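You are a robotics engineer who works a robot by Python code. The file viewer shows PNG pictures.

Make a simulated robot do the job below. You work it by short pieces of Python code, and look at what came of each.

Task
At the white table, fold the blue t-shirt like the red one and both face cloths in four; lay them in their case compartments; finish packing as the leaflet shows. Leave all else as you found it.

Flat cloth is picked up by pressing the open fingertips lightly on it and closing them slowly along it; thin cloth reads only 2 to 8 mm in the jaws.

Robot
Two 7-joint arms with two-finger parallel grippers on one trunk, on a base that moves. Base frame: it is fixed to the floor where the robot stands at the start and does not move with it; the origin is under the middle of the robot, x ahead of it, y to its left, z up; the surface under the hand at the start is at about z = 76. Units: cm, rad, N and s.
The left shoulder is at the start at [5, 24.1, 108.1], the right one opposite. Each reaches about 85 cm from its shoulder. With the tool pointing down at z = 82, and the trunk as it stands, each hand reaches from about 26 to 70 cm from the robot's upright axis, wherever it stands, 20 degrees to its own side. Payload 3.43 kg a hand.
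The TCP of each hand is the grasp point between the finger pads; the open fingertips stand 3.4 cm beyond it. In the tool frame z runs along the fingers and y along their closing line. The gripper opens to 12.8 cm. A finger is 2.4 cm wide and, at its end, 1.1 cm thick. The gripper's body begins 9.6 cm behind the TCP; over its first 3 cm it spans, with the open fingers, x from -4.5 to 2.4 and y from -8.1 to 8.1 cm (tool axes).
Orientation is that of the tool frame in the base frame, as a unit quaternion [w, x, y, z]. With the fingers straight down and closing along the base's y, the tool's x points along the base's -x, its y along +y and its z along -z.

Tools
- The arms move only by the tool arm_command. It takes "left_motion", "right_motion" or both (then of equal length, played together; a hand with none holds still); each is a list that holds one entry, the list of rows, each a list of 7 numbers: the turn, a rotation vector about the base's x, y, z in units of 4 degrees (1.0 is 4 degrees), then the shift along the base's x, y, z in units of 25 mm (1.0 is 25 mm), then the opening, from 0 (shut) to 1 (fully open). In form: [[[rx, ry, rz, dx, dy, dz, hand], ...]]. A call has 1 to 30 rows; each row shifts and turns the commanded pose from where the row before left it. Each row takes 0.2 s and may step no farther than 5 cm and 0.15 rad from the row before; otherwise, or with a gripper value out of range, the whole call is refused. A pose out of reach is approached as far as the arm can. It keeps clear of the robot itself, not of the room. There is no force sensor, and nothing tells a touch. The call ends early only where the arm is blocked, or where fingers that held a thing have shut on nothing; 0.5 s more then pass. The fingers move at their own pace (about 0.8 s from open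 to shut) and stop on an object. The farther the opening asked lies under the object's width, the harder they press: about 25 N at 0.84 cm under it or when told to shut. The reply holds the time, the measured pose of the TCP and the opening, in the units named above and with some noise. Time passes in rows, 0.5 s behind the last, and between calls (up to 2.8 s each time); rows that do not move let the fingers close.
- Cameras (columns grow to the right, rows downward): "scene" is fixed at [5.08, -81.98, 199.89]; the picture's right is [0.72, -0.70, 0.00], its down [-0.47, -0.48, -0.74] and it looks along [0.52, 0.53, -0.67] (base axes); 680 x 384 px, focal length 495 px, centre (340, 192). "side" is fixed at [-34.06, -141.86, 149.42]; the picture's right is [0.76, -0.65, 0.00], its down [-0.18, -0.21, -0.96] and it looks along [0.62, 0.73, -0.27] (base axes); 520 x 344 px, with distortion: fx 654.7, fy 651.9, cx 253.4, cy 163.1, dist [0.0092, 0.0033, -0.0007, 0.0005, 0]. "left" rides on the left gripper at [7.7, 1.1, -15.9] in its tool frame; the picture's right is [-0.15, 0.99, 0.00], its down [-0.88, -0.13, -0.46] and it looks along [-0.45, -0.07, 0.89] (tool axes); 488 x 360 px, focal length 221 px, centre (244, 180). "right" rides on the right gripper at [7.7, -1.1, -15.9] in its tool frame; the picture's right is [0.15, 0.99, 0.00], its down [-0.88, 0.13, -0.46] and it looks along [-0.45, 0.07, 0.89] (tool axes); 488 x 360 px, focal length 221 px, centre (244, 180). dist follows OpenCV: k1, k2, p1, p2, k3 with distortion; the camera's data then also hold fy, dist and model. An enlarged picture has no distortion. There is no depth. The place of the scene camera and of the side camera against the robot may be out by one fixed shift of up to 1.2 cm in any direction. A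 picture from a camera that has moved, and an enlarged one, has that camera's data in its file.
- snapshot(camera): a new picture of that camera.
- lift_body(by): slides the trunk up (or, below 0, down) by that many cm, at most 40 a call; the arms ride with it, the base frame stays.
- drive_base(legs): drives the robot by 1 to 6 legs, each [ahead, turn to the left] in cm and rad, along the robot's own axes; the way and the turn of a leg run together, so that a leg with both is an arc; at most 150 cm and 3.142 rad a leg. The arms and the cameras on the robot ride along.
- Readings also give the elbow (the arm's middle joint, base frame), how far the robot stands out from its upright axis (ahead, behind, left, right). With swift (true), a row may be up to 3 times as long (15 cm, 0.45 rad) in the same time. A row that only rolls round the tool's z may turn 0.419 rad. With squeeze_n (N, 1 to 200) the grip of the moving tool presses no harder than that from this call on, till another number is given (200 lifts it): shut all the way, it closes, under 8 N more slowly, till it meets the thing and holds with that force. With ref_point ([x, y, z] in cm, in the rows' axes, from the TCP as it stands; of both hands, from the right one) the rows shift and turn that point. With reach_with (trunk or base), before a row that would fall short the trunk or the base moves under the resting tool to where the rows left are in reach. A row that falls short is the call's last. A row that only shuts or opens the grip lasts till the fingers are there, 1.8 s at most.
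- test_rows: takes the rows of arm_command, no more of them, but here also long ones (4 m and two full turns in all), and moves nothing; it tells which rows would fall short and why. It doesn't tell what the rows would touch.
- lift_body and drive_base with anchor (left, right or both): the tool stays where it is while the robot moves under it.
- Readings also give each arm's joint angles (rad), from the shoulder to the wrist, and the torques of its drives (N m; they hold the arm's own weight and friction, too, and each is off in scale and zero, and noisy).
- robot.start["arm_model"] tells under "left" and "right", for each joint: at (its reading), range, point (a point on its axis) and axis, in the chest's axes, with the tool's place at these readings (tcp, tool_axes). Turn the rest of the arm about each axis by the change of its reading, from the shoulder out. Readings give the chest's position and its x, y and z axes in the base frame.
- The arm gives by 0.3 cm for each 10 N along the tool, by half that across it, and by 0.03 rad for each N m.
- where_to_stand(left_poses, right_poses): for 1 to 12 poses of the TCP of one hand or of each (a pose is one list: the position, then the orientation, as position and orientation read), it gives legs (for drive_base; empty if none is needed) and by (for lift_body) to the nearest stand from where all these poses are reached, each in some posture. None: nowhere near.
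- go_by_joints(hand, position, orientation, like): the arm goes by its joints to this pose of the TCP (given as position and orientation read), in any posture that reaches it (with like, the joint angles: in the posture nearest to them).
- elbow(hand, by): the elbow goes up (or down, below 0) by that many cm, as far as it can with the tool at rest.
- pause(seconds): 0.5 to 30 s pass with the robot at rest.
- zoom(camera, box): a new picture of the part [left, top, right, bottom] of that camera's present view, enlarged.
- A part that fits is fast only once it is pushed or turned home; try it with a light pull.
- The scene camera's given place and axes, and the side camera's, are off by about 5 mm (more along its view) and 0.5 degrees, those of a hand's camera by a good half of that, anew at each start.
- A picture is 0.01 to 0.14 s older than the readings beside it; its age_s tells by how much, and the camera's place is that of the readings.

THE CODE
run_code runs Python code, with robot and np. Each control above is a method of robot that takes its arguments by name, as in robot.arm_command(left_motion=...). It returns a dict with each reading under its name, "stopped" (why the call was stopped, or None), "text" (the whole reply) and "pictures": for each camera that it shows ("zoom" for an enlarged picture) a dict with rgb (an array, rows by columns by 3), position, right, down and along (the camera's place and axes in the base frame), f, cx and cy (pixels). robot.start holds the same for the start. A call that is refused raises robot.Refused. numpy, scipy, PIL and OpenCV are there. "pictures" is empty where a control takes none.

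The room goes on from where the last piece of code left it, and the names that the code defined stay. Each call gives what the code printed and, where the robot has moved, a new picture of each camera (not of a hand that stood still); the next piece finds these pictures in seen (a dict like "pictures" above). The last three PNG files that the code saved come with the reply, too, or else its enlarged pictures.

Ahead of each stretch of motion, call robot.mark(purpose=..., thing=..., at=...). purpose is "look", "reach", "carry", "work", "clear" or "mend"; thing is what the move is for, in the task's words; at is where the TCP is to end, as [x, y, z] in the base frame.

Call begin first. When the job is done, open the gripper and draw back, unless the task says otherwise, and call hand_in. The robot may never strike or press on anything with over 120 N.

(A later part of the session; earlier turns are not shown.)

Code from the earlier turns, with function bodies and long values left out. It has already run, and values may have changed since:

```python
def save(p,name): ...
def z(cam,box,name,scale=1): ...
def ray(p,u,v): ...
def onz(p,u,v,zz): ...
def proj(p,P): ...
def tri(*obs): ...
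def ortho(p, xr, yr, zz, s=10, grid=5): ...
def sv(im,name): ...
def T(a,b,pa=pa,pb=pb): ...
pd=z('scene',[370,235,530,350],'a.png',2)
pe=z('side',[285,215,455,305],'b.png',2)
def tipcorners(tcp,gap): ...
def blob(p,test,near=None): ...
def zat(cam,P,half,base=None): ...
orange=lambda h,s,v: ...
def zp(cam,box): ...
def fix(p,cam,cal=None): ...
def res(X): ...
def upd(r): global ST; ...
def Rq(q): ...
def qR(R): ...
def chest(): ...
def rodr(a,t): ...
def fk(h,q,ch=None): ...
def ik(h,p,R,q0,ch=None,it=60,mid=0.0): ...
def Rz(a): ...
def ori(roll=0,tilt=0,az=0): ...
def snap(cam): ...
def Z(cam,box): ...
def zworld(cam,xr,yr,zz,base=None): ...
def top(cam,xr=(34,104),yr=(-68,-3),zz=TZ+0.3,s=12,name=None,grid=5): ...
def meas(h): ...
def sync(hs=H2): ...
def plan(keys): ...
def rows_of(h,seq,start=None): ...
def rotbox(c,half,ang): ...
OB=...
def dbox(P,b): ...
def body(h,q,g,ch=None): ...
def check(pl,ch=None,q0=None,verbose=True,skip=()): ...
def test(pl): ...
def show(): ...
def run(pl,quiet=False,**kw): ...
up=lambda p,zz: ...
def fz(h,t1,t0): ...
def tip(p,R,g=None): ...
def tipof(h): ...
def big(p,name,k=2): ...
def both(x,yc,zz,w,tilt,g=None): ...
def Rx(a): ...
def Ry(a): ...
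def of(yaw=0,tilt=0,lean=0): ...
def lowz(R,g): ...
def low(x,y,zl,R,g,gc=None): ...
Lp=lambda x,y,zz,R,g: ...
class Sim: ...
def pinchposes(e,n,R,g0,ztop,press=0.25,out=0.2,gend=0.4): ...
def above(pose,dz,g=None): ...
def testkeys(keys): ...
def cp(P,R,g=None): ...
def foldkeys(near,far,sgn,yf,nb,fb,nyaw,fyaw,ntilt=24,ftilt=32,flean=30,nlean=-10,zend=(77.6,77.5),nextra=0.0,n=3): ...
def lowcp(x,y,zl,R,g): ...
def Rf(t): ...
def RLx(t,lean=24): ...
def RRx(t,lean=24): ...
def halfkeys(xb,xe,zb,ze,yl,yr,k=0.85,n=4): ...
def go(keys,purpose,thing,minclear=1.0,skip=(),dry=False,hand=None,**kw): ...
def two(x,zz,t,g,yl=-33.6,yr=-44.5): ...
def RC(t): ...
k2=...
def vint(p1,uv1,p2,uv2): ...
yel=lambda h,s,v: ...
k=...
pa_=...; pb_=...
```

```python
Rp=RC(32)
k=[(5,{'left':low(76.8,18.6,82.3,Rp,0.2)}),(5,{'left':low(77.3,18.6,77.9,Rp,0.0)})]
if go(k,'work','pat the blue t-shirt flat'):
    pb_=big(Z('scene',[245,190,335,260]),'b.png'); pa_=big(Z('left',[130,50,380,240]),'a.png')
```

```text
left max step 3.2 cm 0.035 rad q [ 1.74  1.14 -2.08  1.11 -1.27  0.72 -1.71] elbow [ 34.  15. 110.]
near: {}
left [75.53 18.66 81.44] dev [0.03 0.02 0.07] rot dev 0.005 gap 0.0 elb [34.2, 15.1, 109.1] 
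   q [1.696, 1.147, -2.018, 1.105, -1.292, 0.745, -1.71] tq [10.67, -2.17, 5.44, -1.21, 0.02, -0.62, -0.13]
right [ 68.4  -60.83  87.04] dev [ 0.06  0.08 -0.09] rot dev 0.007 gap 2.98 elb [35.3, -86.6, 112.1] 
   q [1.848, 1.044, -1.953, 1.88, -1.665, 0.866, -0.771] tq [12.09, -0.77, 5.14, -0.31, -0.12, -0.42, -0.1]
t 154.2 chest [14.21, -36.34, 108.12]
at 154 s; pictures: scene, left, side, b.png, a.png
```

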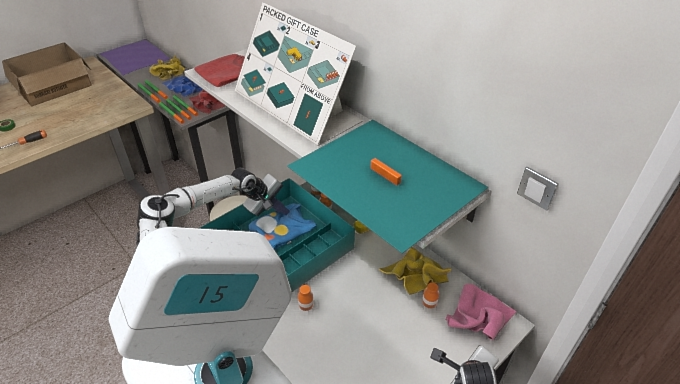

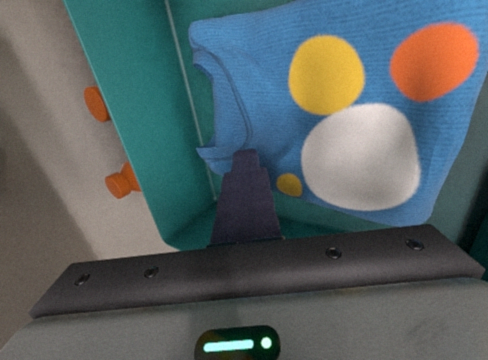

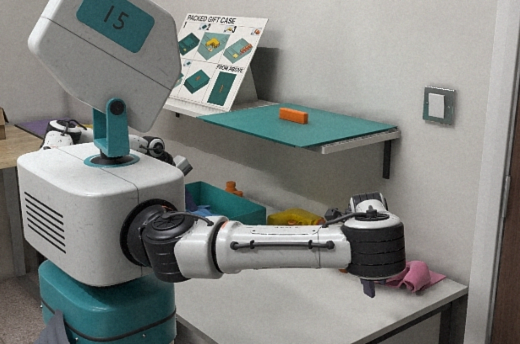

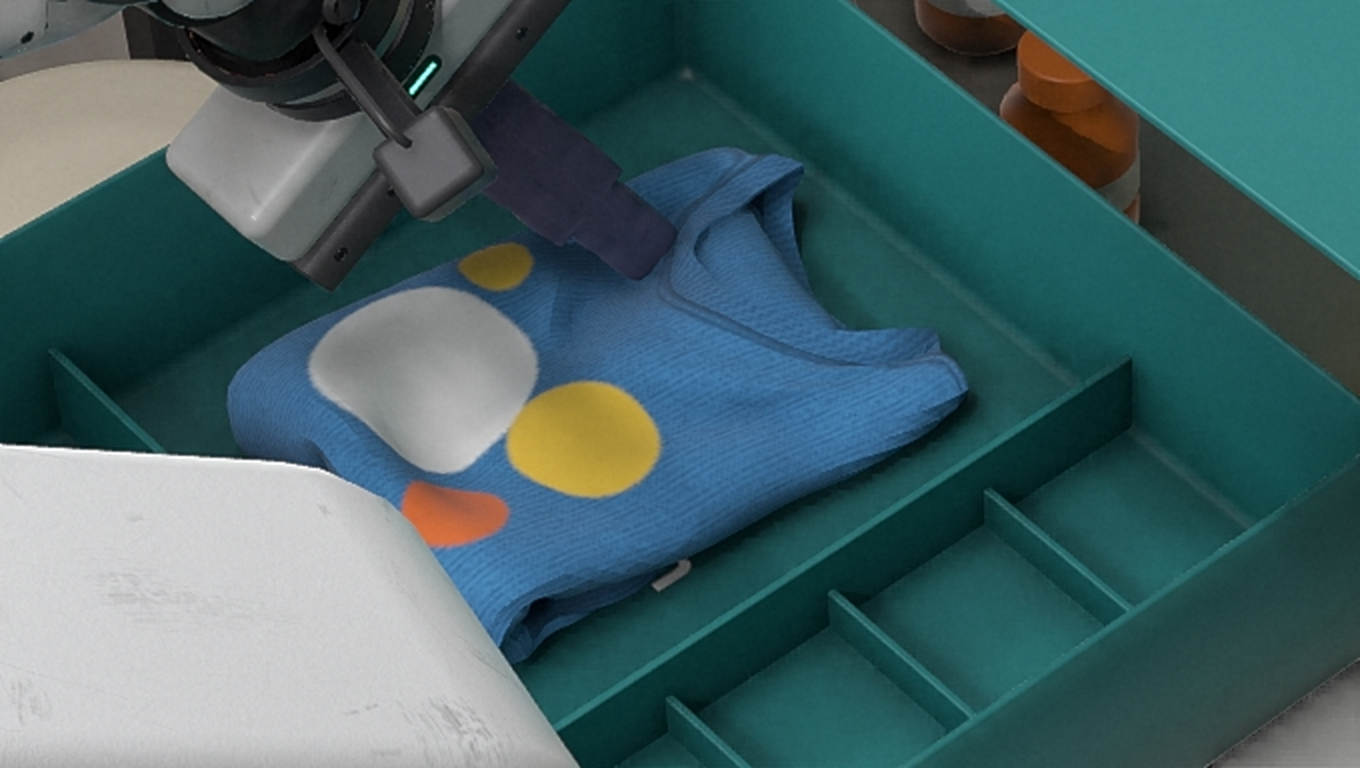

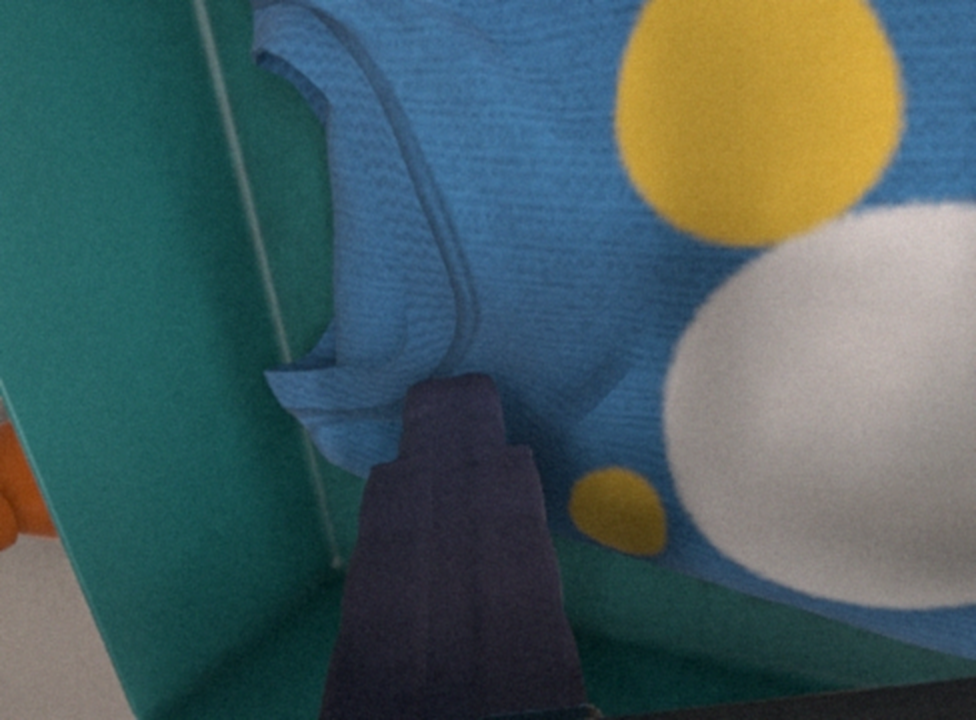

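```python
fd=fix(pd,'scene'); fe=fix(pe,'side')
for nm,a,b in (('A',(209,228),(38,267)),('B',(412,397),(236,364)),('peak',(378,277),(205,264)),('curl',(342,283),(178,280)),('C',(672,309),(519,333)),('D',(690,226),(531,235)),('F',(421,82),(259,135)),
  ('pk NL low',(650,560),(476,464)),('pk NL top',(665,530),(496,411)),('pk roll top',(899,650),(724,474)),('pk roll end',(937,687),(773,543)),('pk FR',(1124,511),(986,444))):
    print(nm,tri((fd,a[0]/2,a[1]/2),(fe,b[0]/2,b[1]/2)))
pY=big(Z('scene',[375,240,455,300]),'a.png'); pP=big(Z('scene',[440,278,520,345]),'b.png'); pPr=big(Z('right',[295,40,400,165]),'c.png')
```

```text
A (array([ 83.  , -19.98,  76.94]), [0.05, 0.05])
B (array([ 82.64, -32.66,  76.69]), [0.02, 0.02])
peak (array([ 84.99, -28.4 ,  79.28]), [0.0, 0.0])
curl (array([ 84.39, -27.11,  78.23]), [0.18, 0.18])
C (array([ 95.45, -37.57,  76.11]), [0.02, 0.02])
D (array([ 96.96, -36.72,  80.08]), [0.01, 0.01])
F (array([ 93.6 , -23.38,  81.67]), [0.02, 0.02])
pk NL low (array([ 83.78, -45.09,  76.24]), [0.01, 0.01])
pk NL top (array([ 84.12, -45.45,  78.59]), [0.2, 0.2])
pk roll top (array([ 85.91, -55.66,  79.07]), [0.02, 0.02])
pk roll end (array([ 87.49, -57.1 ,  76.15]), [0.02, 0.02])
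pk FR (array([100.34, -58.04,  76.75]), [0.02, 0.02])
at 154 s; pictures: a.png, b.png, c.png
```

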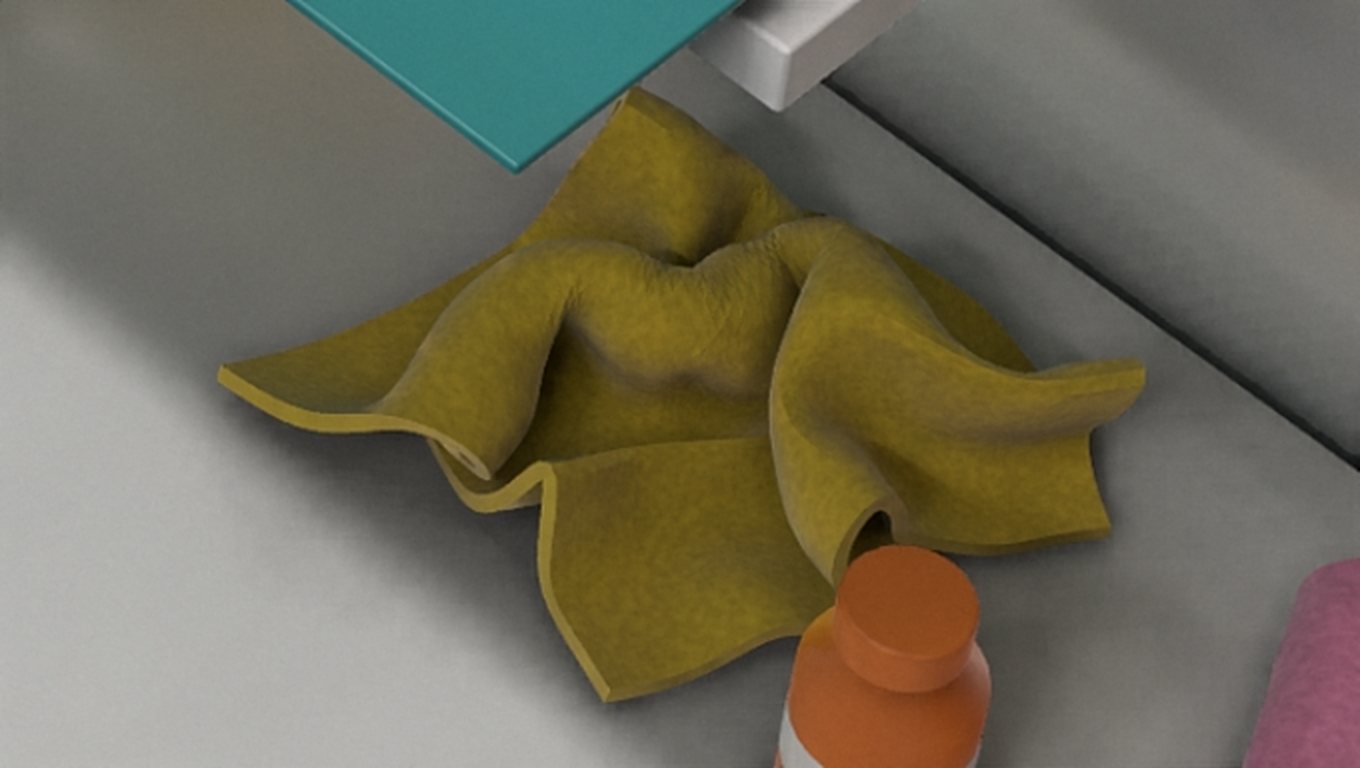

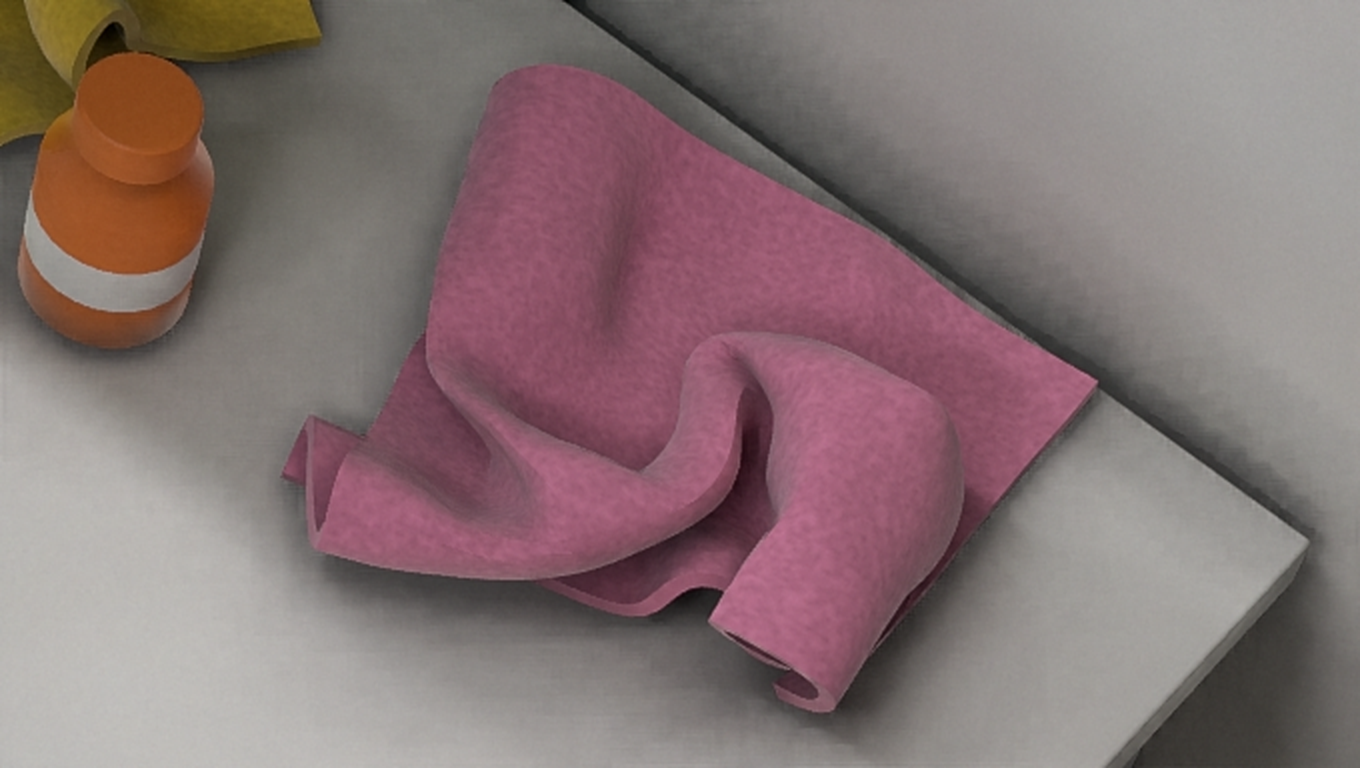

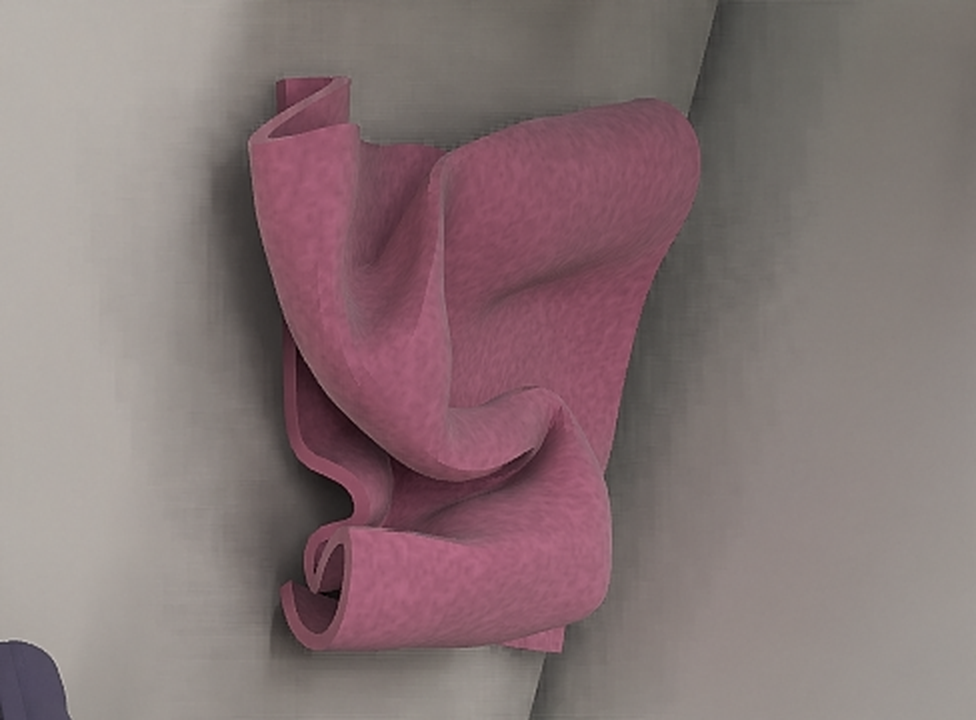

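```python
RA=of(-40,42); RB=of(16,44)
def onc(x,y,zl,R,g): return lowcp(x,y,zl,R,g)
a0=onc(84.9,-22.4,75.85,RA,4.4); b0=onc(85.1,-32.0,75.85,RB,4.4)
def off(pose,d,g=None): return (pose[0]+np.array(d,float),pose[1],pose[2] if g is None else g)
k=[(4,{'left':low(73.5,17,85.5,RC(38),1.0),'right':cp([71,-56,84],Rz(-18)@RRx(30,10),3.5)}),
   (5,{'left':cp([70,3,88],Rz(12)@RC(42),3),'right':cp([73,-46,84],of(45,36),4.4)}),
   (6,{'left':cp([73,-16,87.5],of(-48,43),4.4),'right':cp([77,-35,82],of(22,42),4.4)}),
   (5,{'left':off(a0,[-1.8,0.8,3.2]),'right':off(b0,[-2.2,-0.2,3.2])})]
go(k,'reach','corners of the yellow face cloth',dry=True)
with Sim() as s: s.go(k); s.go([(3,{'left':a0,'right':b0})])
```

```text
left max step 3.9 cm 0.171 rad q [ 1.6   0.66 -1.9   1.3  -1.37  0.55 -0.13] elbow [ 45.   5. 108.]
right max step 2.3 cm 0.152 rad q [ 1.54  0.09 -1.82  1.18 -2.22  0.87  1.14] elbow [ 50. -62. 107.]
near: {('left', 'caseR'): (2.0, 11, 'finger'), ('left', 'lid'): (0.2, 14, 'cam'), ('right', 'b2'): (0.1, 19, 'finger'), ('left', 'shelf'): (2.4, 17, 'cam'), 'arms': (4.1, 19, 'finger', 'finger')}
NOT RUN [(('left', 'lid'), (0.2, 14, 'cam')), (('right', 'b2'), (0.1, 19, 'finger')), ('left', 'step'), ('right', 'step')]
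left max step 3.9 cm 0.171 rad q [ 1.6   0.66 -1.9   1.3  -1.37  0.55 -0.13] elbow [ 45.   5. 108.]
right max step 2.3 cm 0.152 rad q [ 1.54  0.09 -1.82  1.18 -2.22  0.87  1.14] elbow [ 50. -62. 107.]
near: {('left', 'caseR'): (2.0, 11, 'finger'), ('left', 'lid'): (0.2, 14, 'cam'), ('right', 'b2'): (0.1, 19, 'finger'), ('left', 'shelf'): (2.4, 17, 'cam'), 'arms': (4.1, 19, 'finger', 'finger')}
left max step 1.3 cm 0.000 rad q [ 1.51  0.58 -1.86  1.15 -1.32  0.53 -0.23] elbow [ 47.   3. 106.]
right max step 1.3 cm 0.000 rad q [ 1.46  0.02 -1.83  0.99 -2.2   0.77  1.06] elbow [ 50. -60. 104.]
near: {('left', 'caseR'): (2.7, 2, 'body'), ('right', 'b2'): (-0.3, 2, 'finger'), 'arms': (3.2, 2, 'finger', 'finger')}
at 154 s; pictures: scene, side
```

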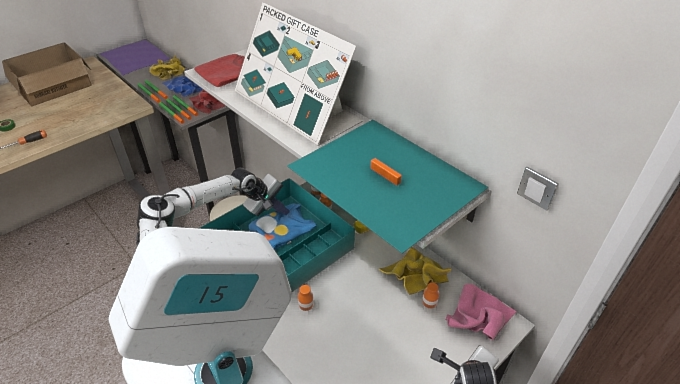

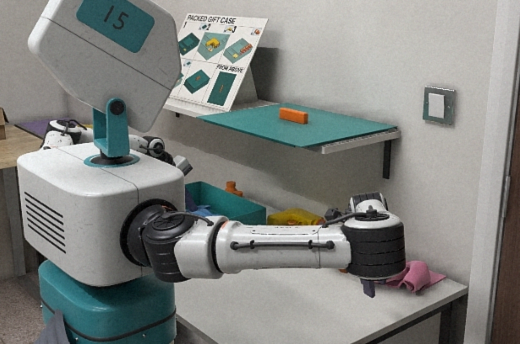

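```python
def dbox(P,b):
    if b[2] is None:
        d=P-b[0]; q=np.stack([np.hypot(d[:,0],d[:,1])-b[1][0],np.abs(d[:,2])-b[1][2]],-1)
    else: q=np.abs((P-b[0])@b[2])-b[1]
    return np.linalg.norm(np.maximum(q,0),axis=-1)+np.minimum(q.max(-1),0)
for n in('b1','b2'): OB[n]=(OB[n][0],OB[n][1],None)
RA=of(-40,42); RB=of(6,44)
a0=onc(84.9,-22.4,75.85,RA,4.4); b0=onc(85.0,-31.6,75.85,RB,4.2)
k=[(4,{'left':low(73,17,85.5,RC(38),1.0),'right':cp([71,-57,84],Rz(-14)@RRx(30,12),3.5)}),
   (6,{'left':cp([67,3,87.5],Rz(12)@RC(42),3),'right':cp([72,-47,84],Rz(-5)@of(48,34),4.2)}),
   (7,{'left':cp([70,-16,86.5],of(-48,45),4.4),'right':cp([76,-35,82],of(14,42),4.2)}),
   (6,{'left':off(a0,[-1.8,0.8,3.2]),'right':off(b0,[-2.2,0.1,3.2])})]
with Sim() as s: s.go(k); s.go([(3,{'left':a0,'right':b0})])
```

```text
left max step 3.4 cm 0.149 rad q [ 1.6   0.66 -1.9   1.3  -1.37  0.55 -0.13] elbow [ 45.   5. 108.]
right max step 2.1 cm 0.132 rad q [ 1.54 -0.02 -1.84  1.1  -2.25  0.99  1.32] elbow [ 50. -58. 107.]
near: {('left', 'caseR'): (1.0, 12, 'finger'), ('left', 'lid'): (2.5, 18, 'cam'), ('right', 'b2'): (1.9, 22, 'finger'), ('left', 'shelf'): (4.0, 20, 'cam'), 'arms': (3.6, 22, 'finger', 'finger')}
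left max step 1.3 cm 0.000 rad q [ 1.51  0.58 -1.87  1.15 -1.32  0.53 -0.23] elbow [ 47.   3. 106.]
right max step 1.3 cm 0.000 rad q [ 1.46 -0.08 -1.85  0.91 -2.24  0.9   1.25] elbow [ 49. -56. 104.]
near: {('left', 'caseR'): (2.7, 2, 'body'), ('right', 'b2'): (1.0, 2, 'finger'), 'arms': (2.8, 2, 'finger', 'finger')}
at 154 s; pictures: none, as the robot has not moved
```

```python
k=[(4,{'left':low(73,17,85.5,RC(38),1.0),'right':cp([71,-57,84],Rz(-14)@RRx(30,12),3.5)}),
   (6,{'left':cp([67,3,88],Rz(12)@RC(42),3),'right':cp([72,-47,84],Rz(-5)@of(48,34),4.2)}),
   (8,{'left':cp([69,-17,87.3],of(-48,45),4.4),'right':cp([76,-35,82],of(14,42),4.2)}),
   (7,{'left':off(a0,[-1.8,0.8,3.2]),'right':off(b0,[-2.2,0.1,3.2])})]
if go(k,'reach','corners of the yellow face cloth'):
    big(Z('left',[130,20,370,220]),'a.png');big(Z('right',[130,20,370,220]),'b.png'); top('right',xr=(78,100),yr=(-42,-16),zz=76.6,s=30,grid=2,name='c.png')
```

```text
left max step 3.4 cm 0.130 rad q [ 1.59  0.66 -1.88  1.3  -1.38  0.56 -0.12] elbow [ 45.   5. 108.]
right max step 1.8 cm 0.132 rad q [ 1.54 -0.02 -1.83  1.1  -2.25  1.    1.32] elbow [ 50. -58. 107.]
near: {('left', 'caseR'): (1.6, 12, 'finger'), ('left', 'lid'): (2.4, 20, 'cam'), ('right', 'b2'): (1.9, 24, 'finger'), 'arms': (3.5, 23, 'finger', 'finger'), ('left', 'shelf'): (3.9, 22, 'cam')}
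left [ 81.93 -20.61  82.46] dev [0.   0.01 0.08] rot dev 0.004 gap 4.4 elb [45.4, 4.9, 108.3] 
   q [1.606, 0.66, -1.902, 1.3, -1.368, 0.546, -0.129] tq [15.34, -0.27, 6.05, -0.47, -0.08, -0.95, -0.05]
right [ 81.16 -31.49  82.3 ] dev [-0.01  0.18 -0.03] rot dev 0.007 gap 4.18 elb [49.9, -58.3, 106.4] 
   q [1.532, -0.021, -1.827, 1.094, -2.248, 0.997, 1.306] tq [17.07, 1.12, 3.99, -0.22, -0.7, -0.03, -0.04]
t 159.7 chest [14.19, -36.33, 108.08]
at 160 s; pictures: scene, right, left, side, a.png, b.png, c.png
```

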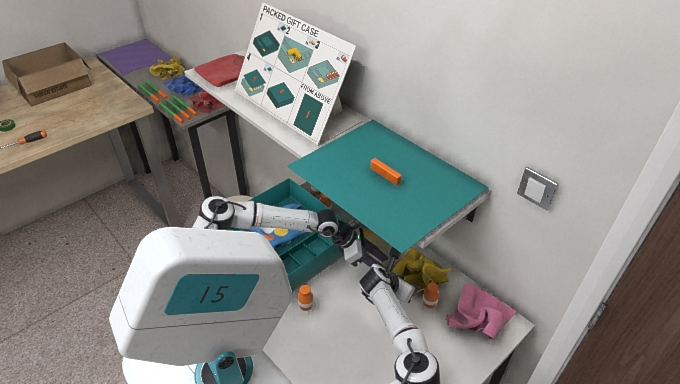

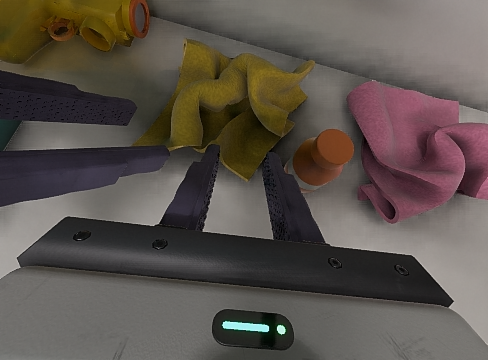

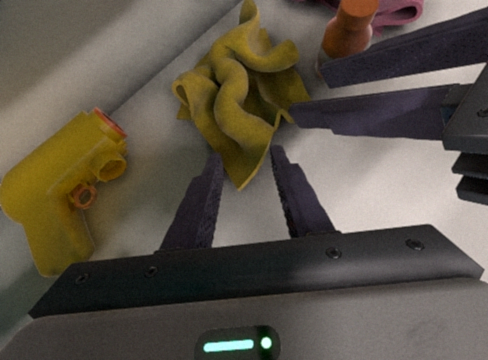

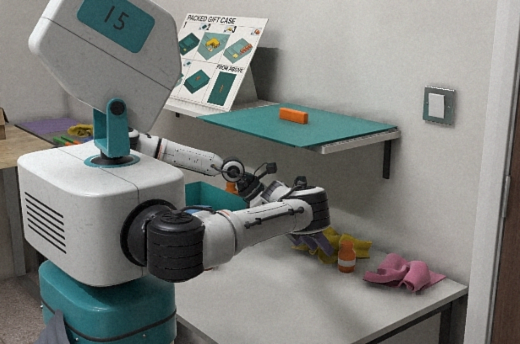

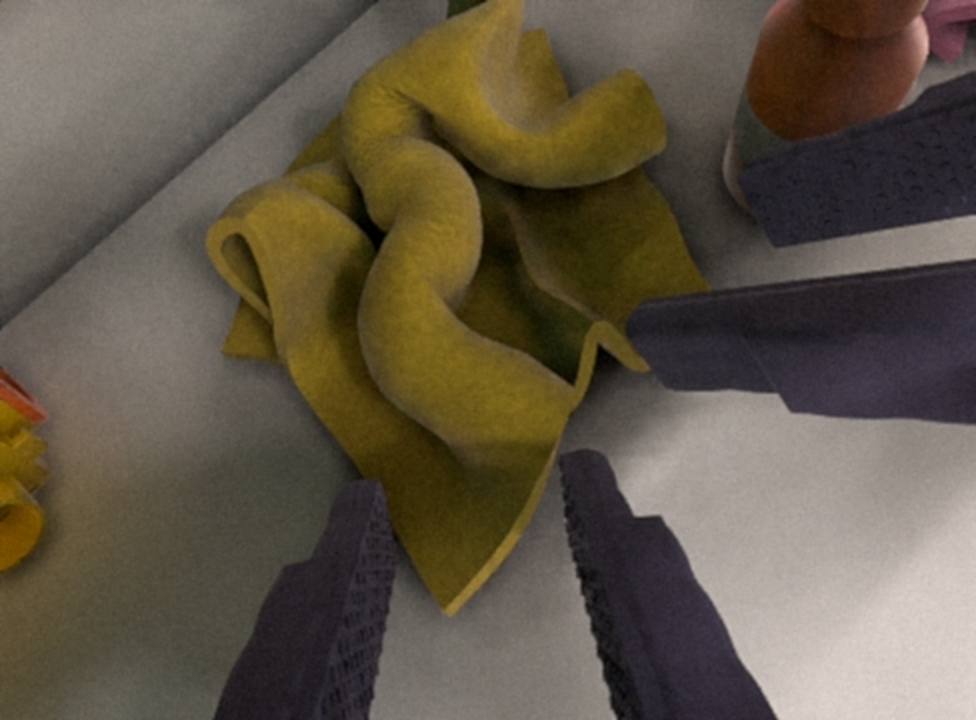

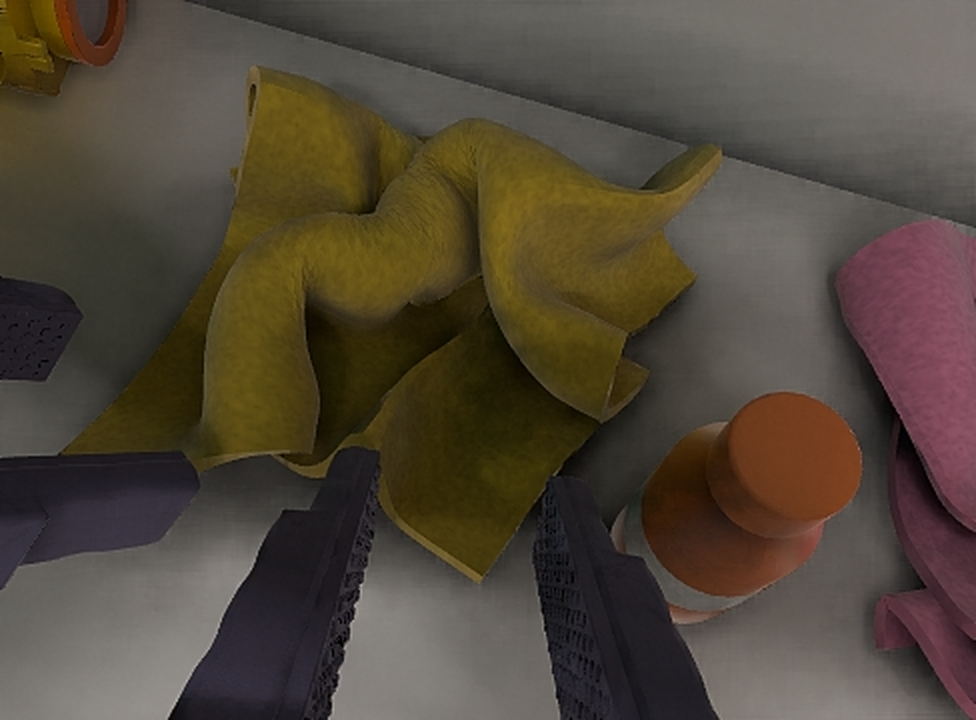

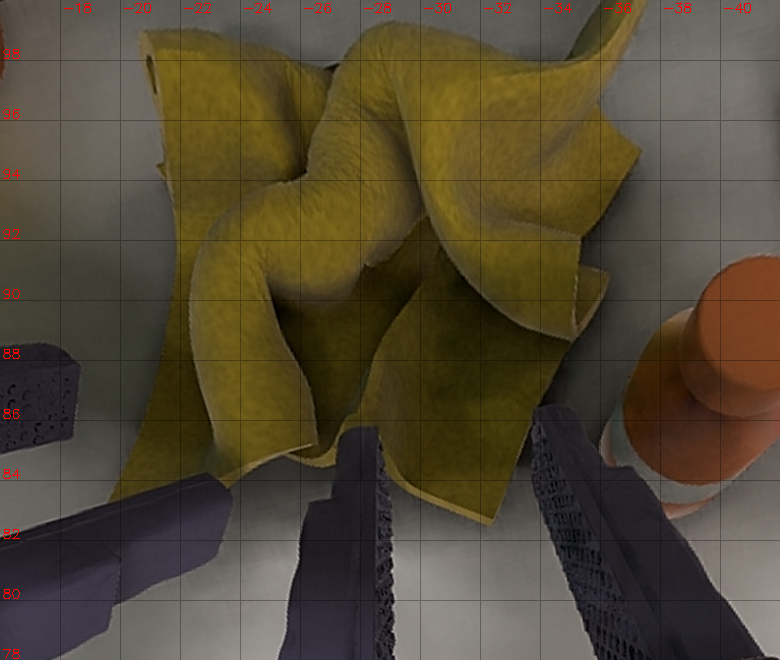

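```python
gL=Z('left',[0,90,150,290]); gR=Z('right',[0,0,170,90])
a0=onc(84.7,-22.1,75.88,RA,4.4); b0=onc(84.9,-31.7,75.88,RB,4.2)
if go([(4,{'left':a0,'right':b0})],'reach','corners of the yellow face cloth',minclear=0.7):
    big(Z('right',[150,70,340,220]),'c.png')
    go([(9,{'left':off(a0,[0,0,0.05],0),'right':off(b0,[0,0.3,0.05],0)}),(1,{'left':(None,None,0),'right':(None,None,0)})],'work','pinch corners of the yellow face cloth',minclear=0.7)
    big(Z('left',[150,70,340,220]),'a.png');big(Z('right',[120,70,340,220]),'b.png')
```

```text
left max step 0.9 cm 0.000 rad q [ 1.52  0.59 -1.87  1.16 -1.32  0.53 -0.23] elbow [ 46.   3. 106.]
right max step 1.0 cm 0.000 rad q [ 1.46 -0.07 -1.84  0.93 -2.25  0.9   1.25] elbow [ 49. -57. 104.]
near: {('left', 'caseR'): (2.4, 3, 'body'), ('right', 'b2'): (0.9, 3, 'finger'), 'arms': (3.2, 3, 'finger', 'finger')}
left [ 83.54 -21.07  79.31] dev [0.01 0.05 0.1 ] rot dev 0.007 gap 4.4 elb [46.4, 3.1, 105.9] 
   q [1.513, 0.59, -1.864, 1.164, -1.328, 0.524, -0.227] tq [15.12, -0.76, 6.01, -0.66, 0.03, -0.77, -0.1]
right [ 83.3  -31.73  79.47] dev [0.03 0.14 0.31] rot dev 0.009 gap 4.16 elb [49.5, -56.7, 104.2] 
   q [1.463, -0.072, -1.838, 0.929, -2.257, 0.901, 1.243] tq [13.31, 0.52, 2.07, -0.37, -0.05, 0.07, -0.15]
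t 161.4 chest [14.14, -36.34, 108.08]
left max step 0.0 cm 0.000 rad q [ 1.51  0.59 -1.86  1.16 -1.32  0.53 -0.23] elbow [ 46.   3. 106.]
right max step 0.1 cm 0.000 rad q [ 1.46 -0.08 -1.84  0.91 -2.25  0.91  1.24] elbow [ 49. -56. 104.]
near: {('left', 'caseR'): (2.4, 0, 'body'), ('right', 'b2'): (1.2, 0, 'finger'), 'arms': (3.5, 0, 'finger', 'finger')}
left [ 83.55 -21.13  79.29] dev [ 0.02 -0.01  0.03] rot dev 0.009 gap 0.43 elb [46.4, 3.1, 105.9] 
   q [1.511, 0.592, -1.864, 1.168, -1.333, 0.52, -0.223] tq [14.97, 0.32, 5.89, -0.46, 0.04, -0.78, -0.06]
right [ 83.35 -31.37  79.48] dev [0.08 0.2  0.27] rot dev 0.013 gap 0.45 elb [49.4, -56.2, 104.2] 
   q [1.461, -0.087, -1.84, 0.913, -2.262, 0.906, 1.246] tq [13.82, 0.26, 1.94, -0.47, 0.02, 0.31, -0.1]
t 167.2 chest [14.17, -36.33, 108.08]
at 167 s; pictures: scene, right, left, side, c.png, a.png, b.png
```

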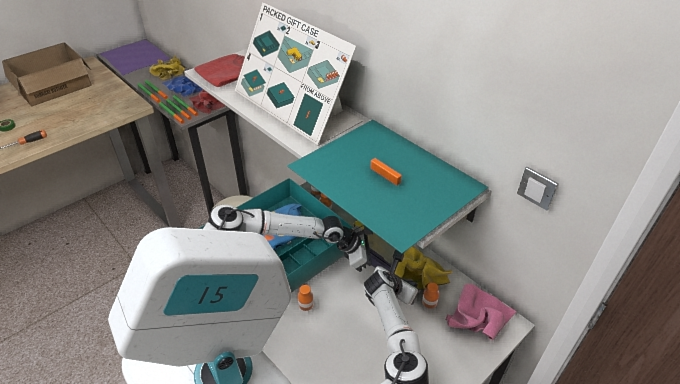

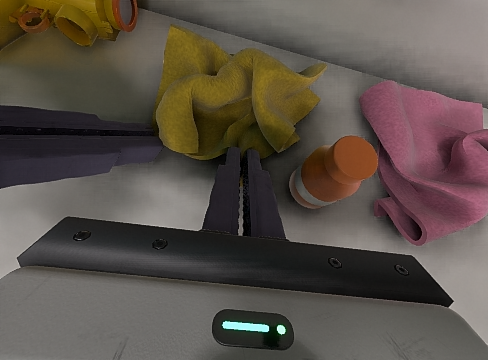

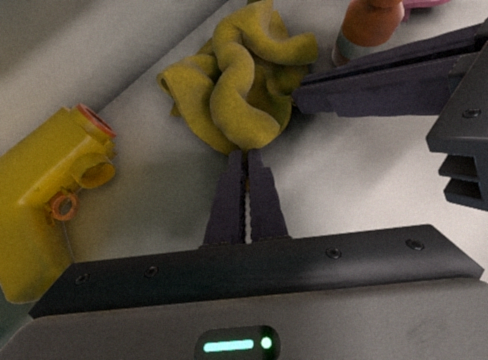

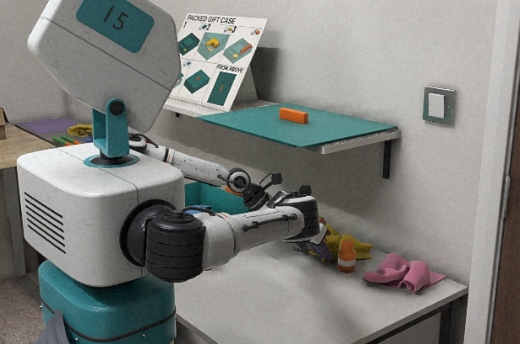

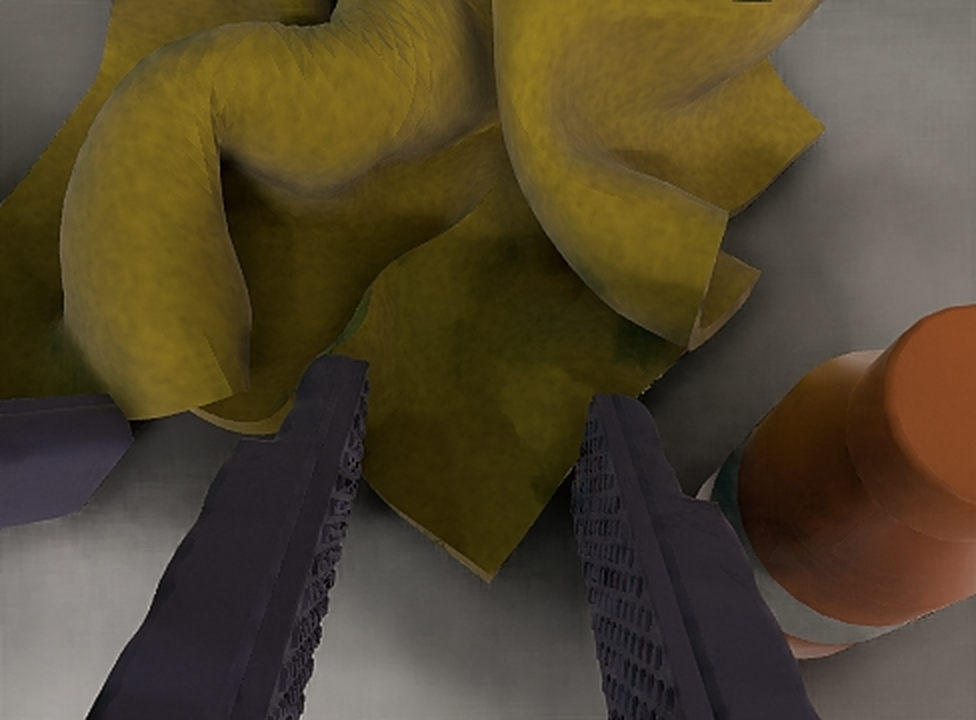

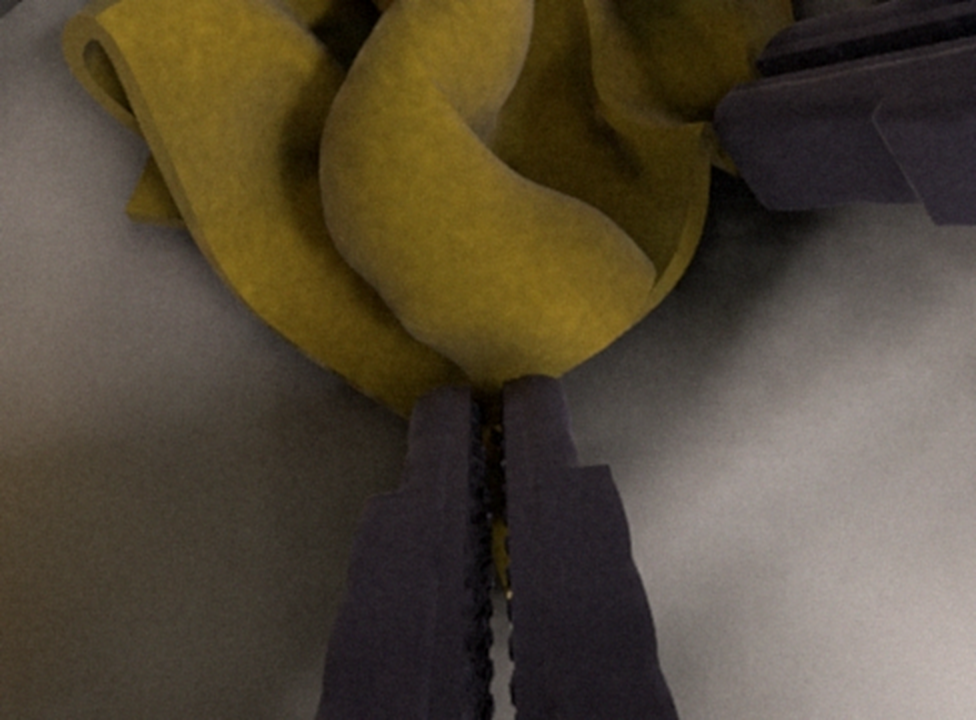

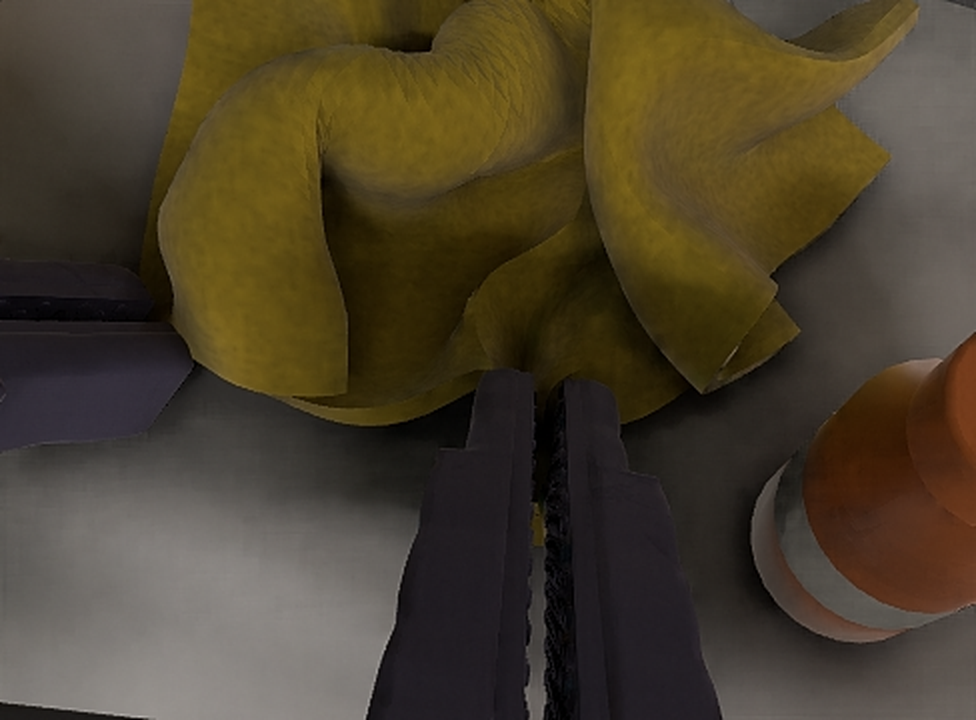

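```python
def pair(x,yc,zz,w,yl,yr,t,g=None): return {'left':cp([x,yc+w/2,zz],of(yl,t),g),'right':cp([x,yc-w/2,zz],of(yr,t),g)}
k=[(4,pair(79,-24.6,78.3,9.6,-40,8,43)),(5,pair(69,-25,82,10.5,-38,16,42)),(5,pair(63,-28,91,14,-36,28,38)),(6,pair(61,-36,101,17,-36,36,32))]
if go(k,'work','spread the yellow face cloth'):
    big(Z('side',[230,140,400,310]),'c.png'); big(Z('scene',[300,220,460,384]),'b.png')
```

```text
left max step 2.4 cm 0.017 rad q [ 2.25  0.78 -1.79  2.03 -1.36  1.15  0.66] elbow [ 38.   8. 122.]
right max step 2.6 cm 0.044 rad q [ 2.    0.74 -1.51  2.01 -1.48  1.31  0.69] elbow [ 41. -80. 118.]
near: {('left', 'caseR'): (1.6, 1, 'body'), 'arms': (5.5, 0, 'body', 'body')}
left [ 60.29 -26.89 104.42] dev [0.06 0.05 0.01] rot dev 0.006 gap 0.42 elb [38.3, 8.1, 122.2] 
   q [2.236, 0.789, -1.78, 2.04, -1.372, 1.148, 0.661] tq [10.02, -3.03, 5.89, -3.26, -0.31, -0.51, -0.1]
right [ 60.27 -44.99 104.35] dev [ 0.04  0.07 -0.06] rot dev 0.004 gap 0.43 elb [40.7, -80.3, 118.1] 
   q [1.988, 0.744, -1.497, 2.012, -1.489, 1.312, 0.693] tq [12.22, -0.47, 4.45, -2.03, -0.47, -0.31, -0.12]
t 171.7 chest [14.22, -36.31, 108.17]
at 174 s; pictures: scene, right, left, side, c.png, b.png
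```

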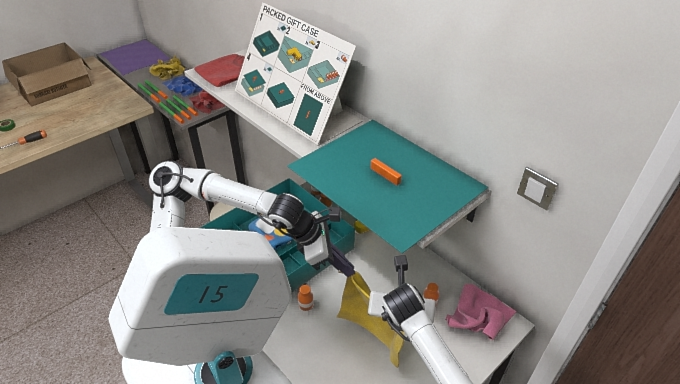

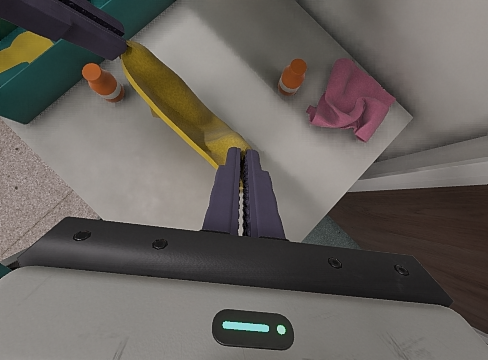

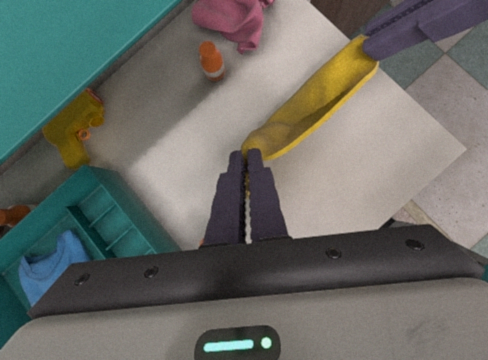

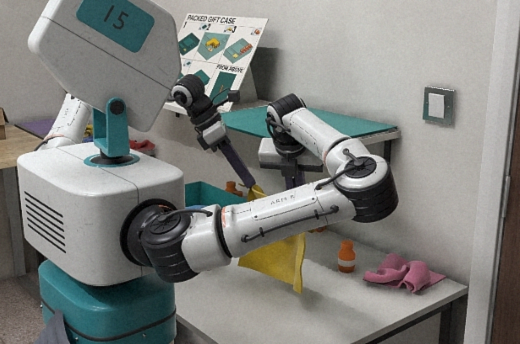

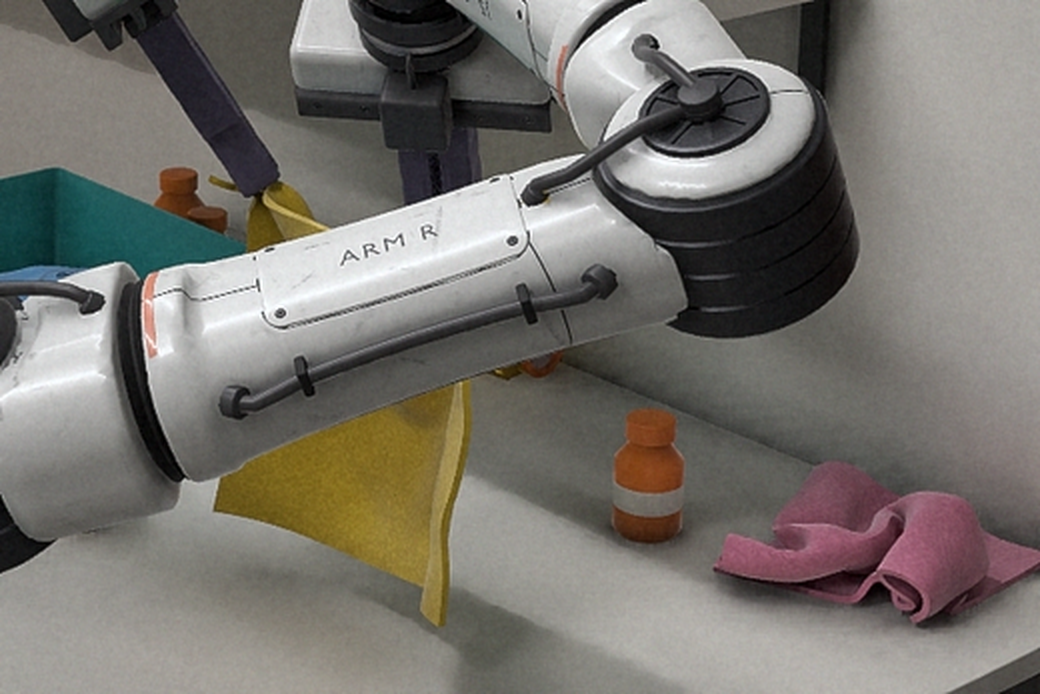

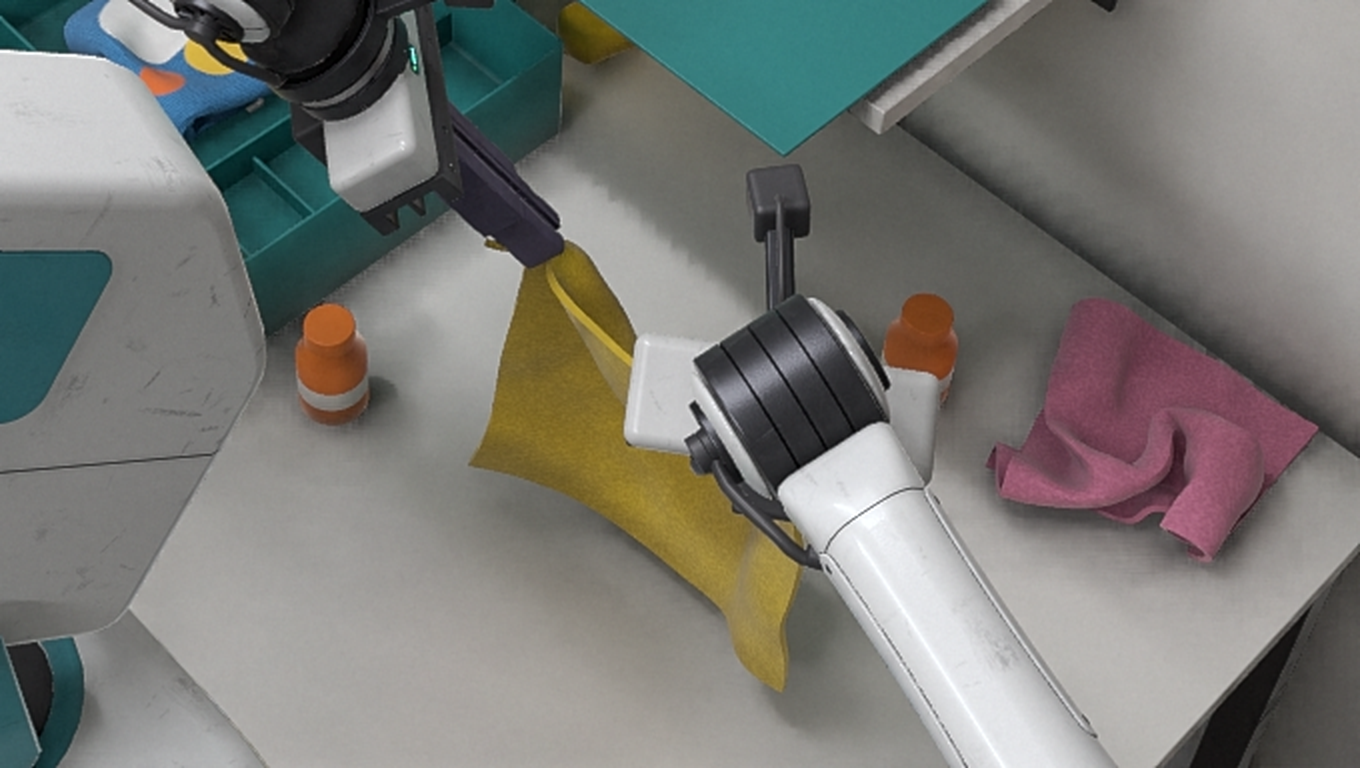

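```python
pc_=Z('side',[230,140,400,310]); pb_=Z('scene',[300,220,460,384])
for nm,a,b in(('BL',(470,463),(214,511)),('BR',(783,690),(441,627)),('mid',(725,612),(420,587)),('tipA',(486,241),(210,178))): print(nm,tri((pb_,a[0]/2,a[1]/2),(pc_,b[0]/2,b[1]/2)))
big(Z('right',[100,20,280,200]),'a.png')
```

```text
BL (array([ 59.55, -25.29,  80.2 ]), [0.49, 0.49])
BR (array([ 60.23, -46.88,  80.91]), [1.14, 1.14])
mid (array([ 62.25, -41.94,  80.65]), [0.35, 0.35])
tipA (array([ 59.37, -26.09, 101.8 ]), [0.02, 0.02])
at 176 s; pictures: a.png
```

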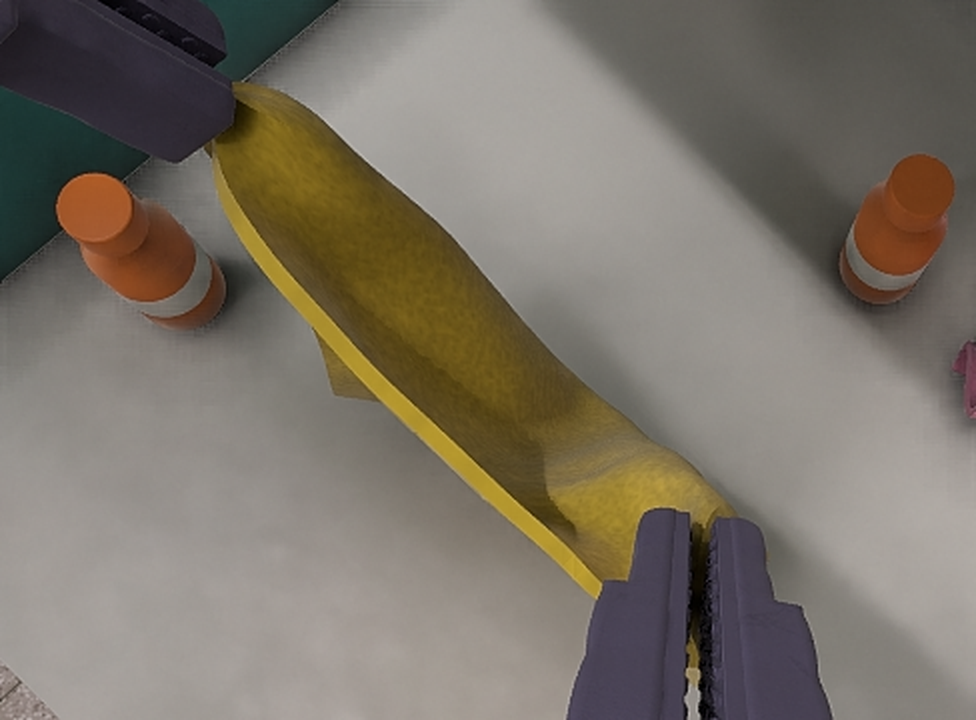

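```python
k=[(4,pair(64.5,-38,99.2,17.3,-38,38,34)),(4,pair(59,-38.5,94,17.3,-42,42,32)),(5,pair(51,-38.5,86.3,17.3,-50,50,26)),(6,pair(43.8,-38.5,77.6,17.3,-62,62,22))]
if go(k,'work','lay the yellow face cloth flat'):
    big(Z('side',[190,240,380,344]),'c.png'); top('scene',xr=(38,76),yr=(-58,-18),s=20,grid=2,name='b.png'); top('right',xr=(38,76),yr=(-58,-18),s=20,grid=2,name='a.png')
```

```text
left max step 2.3 cm 0.037 rad q [ 1.86  0.68 -2.1   2.49 -2.01  0.91  0.86] elbow [ 44.   6. 114.]
right max step 2.3 cm 0.037 rad q [ 1.26  0.95 -1.48  2.48 -1.95  1.27  0.44] elbow [ 37. -85. 102.]
near: {('right', 'IK'): (np.float64(0.6), 15), ('left', 'IK'): (np.float64(0.3), 17)}
NOT RUN ['right hand would fall short: row 18 (row 18: joint 4 at its end (1 is at the shoulder); short by 1.7 cm and 0.035 rad; the last pose is in reach with the trunk moved by 5.0 cm; with reach_with the robot looks for a place from which the rows are in reach)']
at 176 s; pictures: scene, side
```

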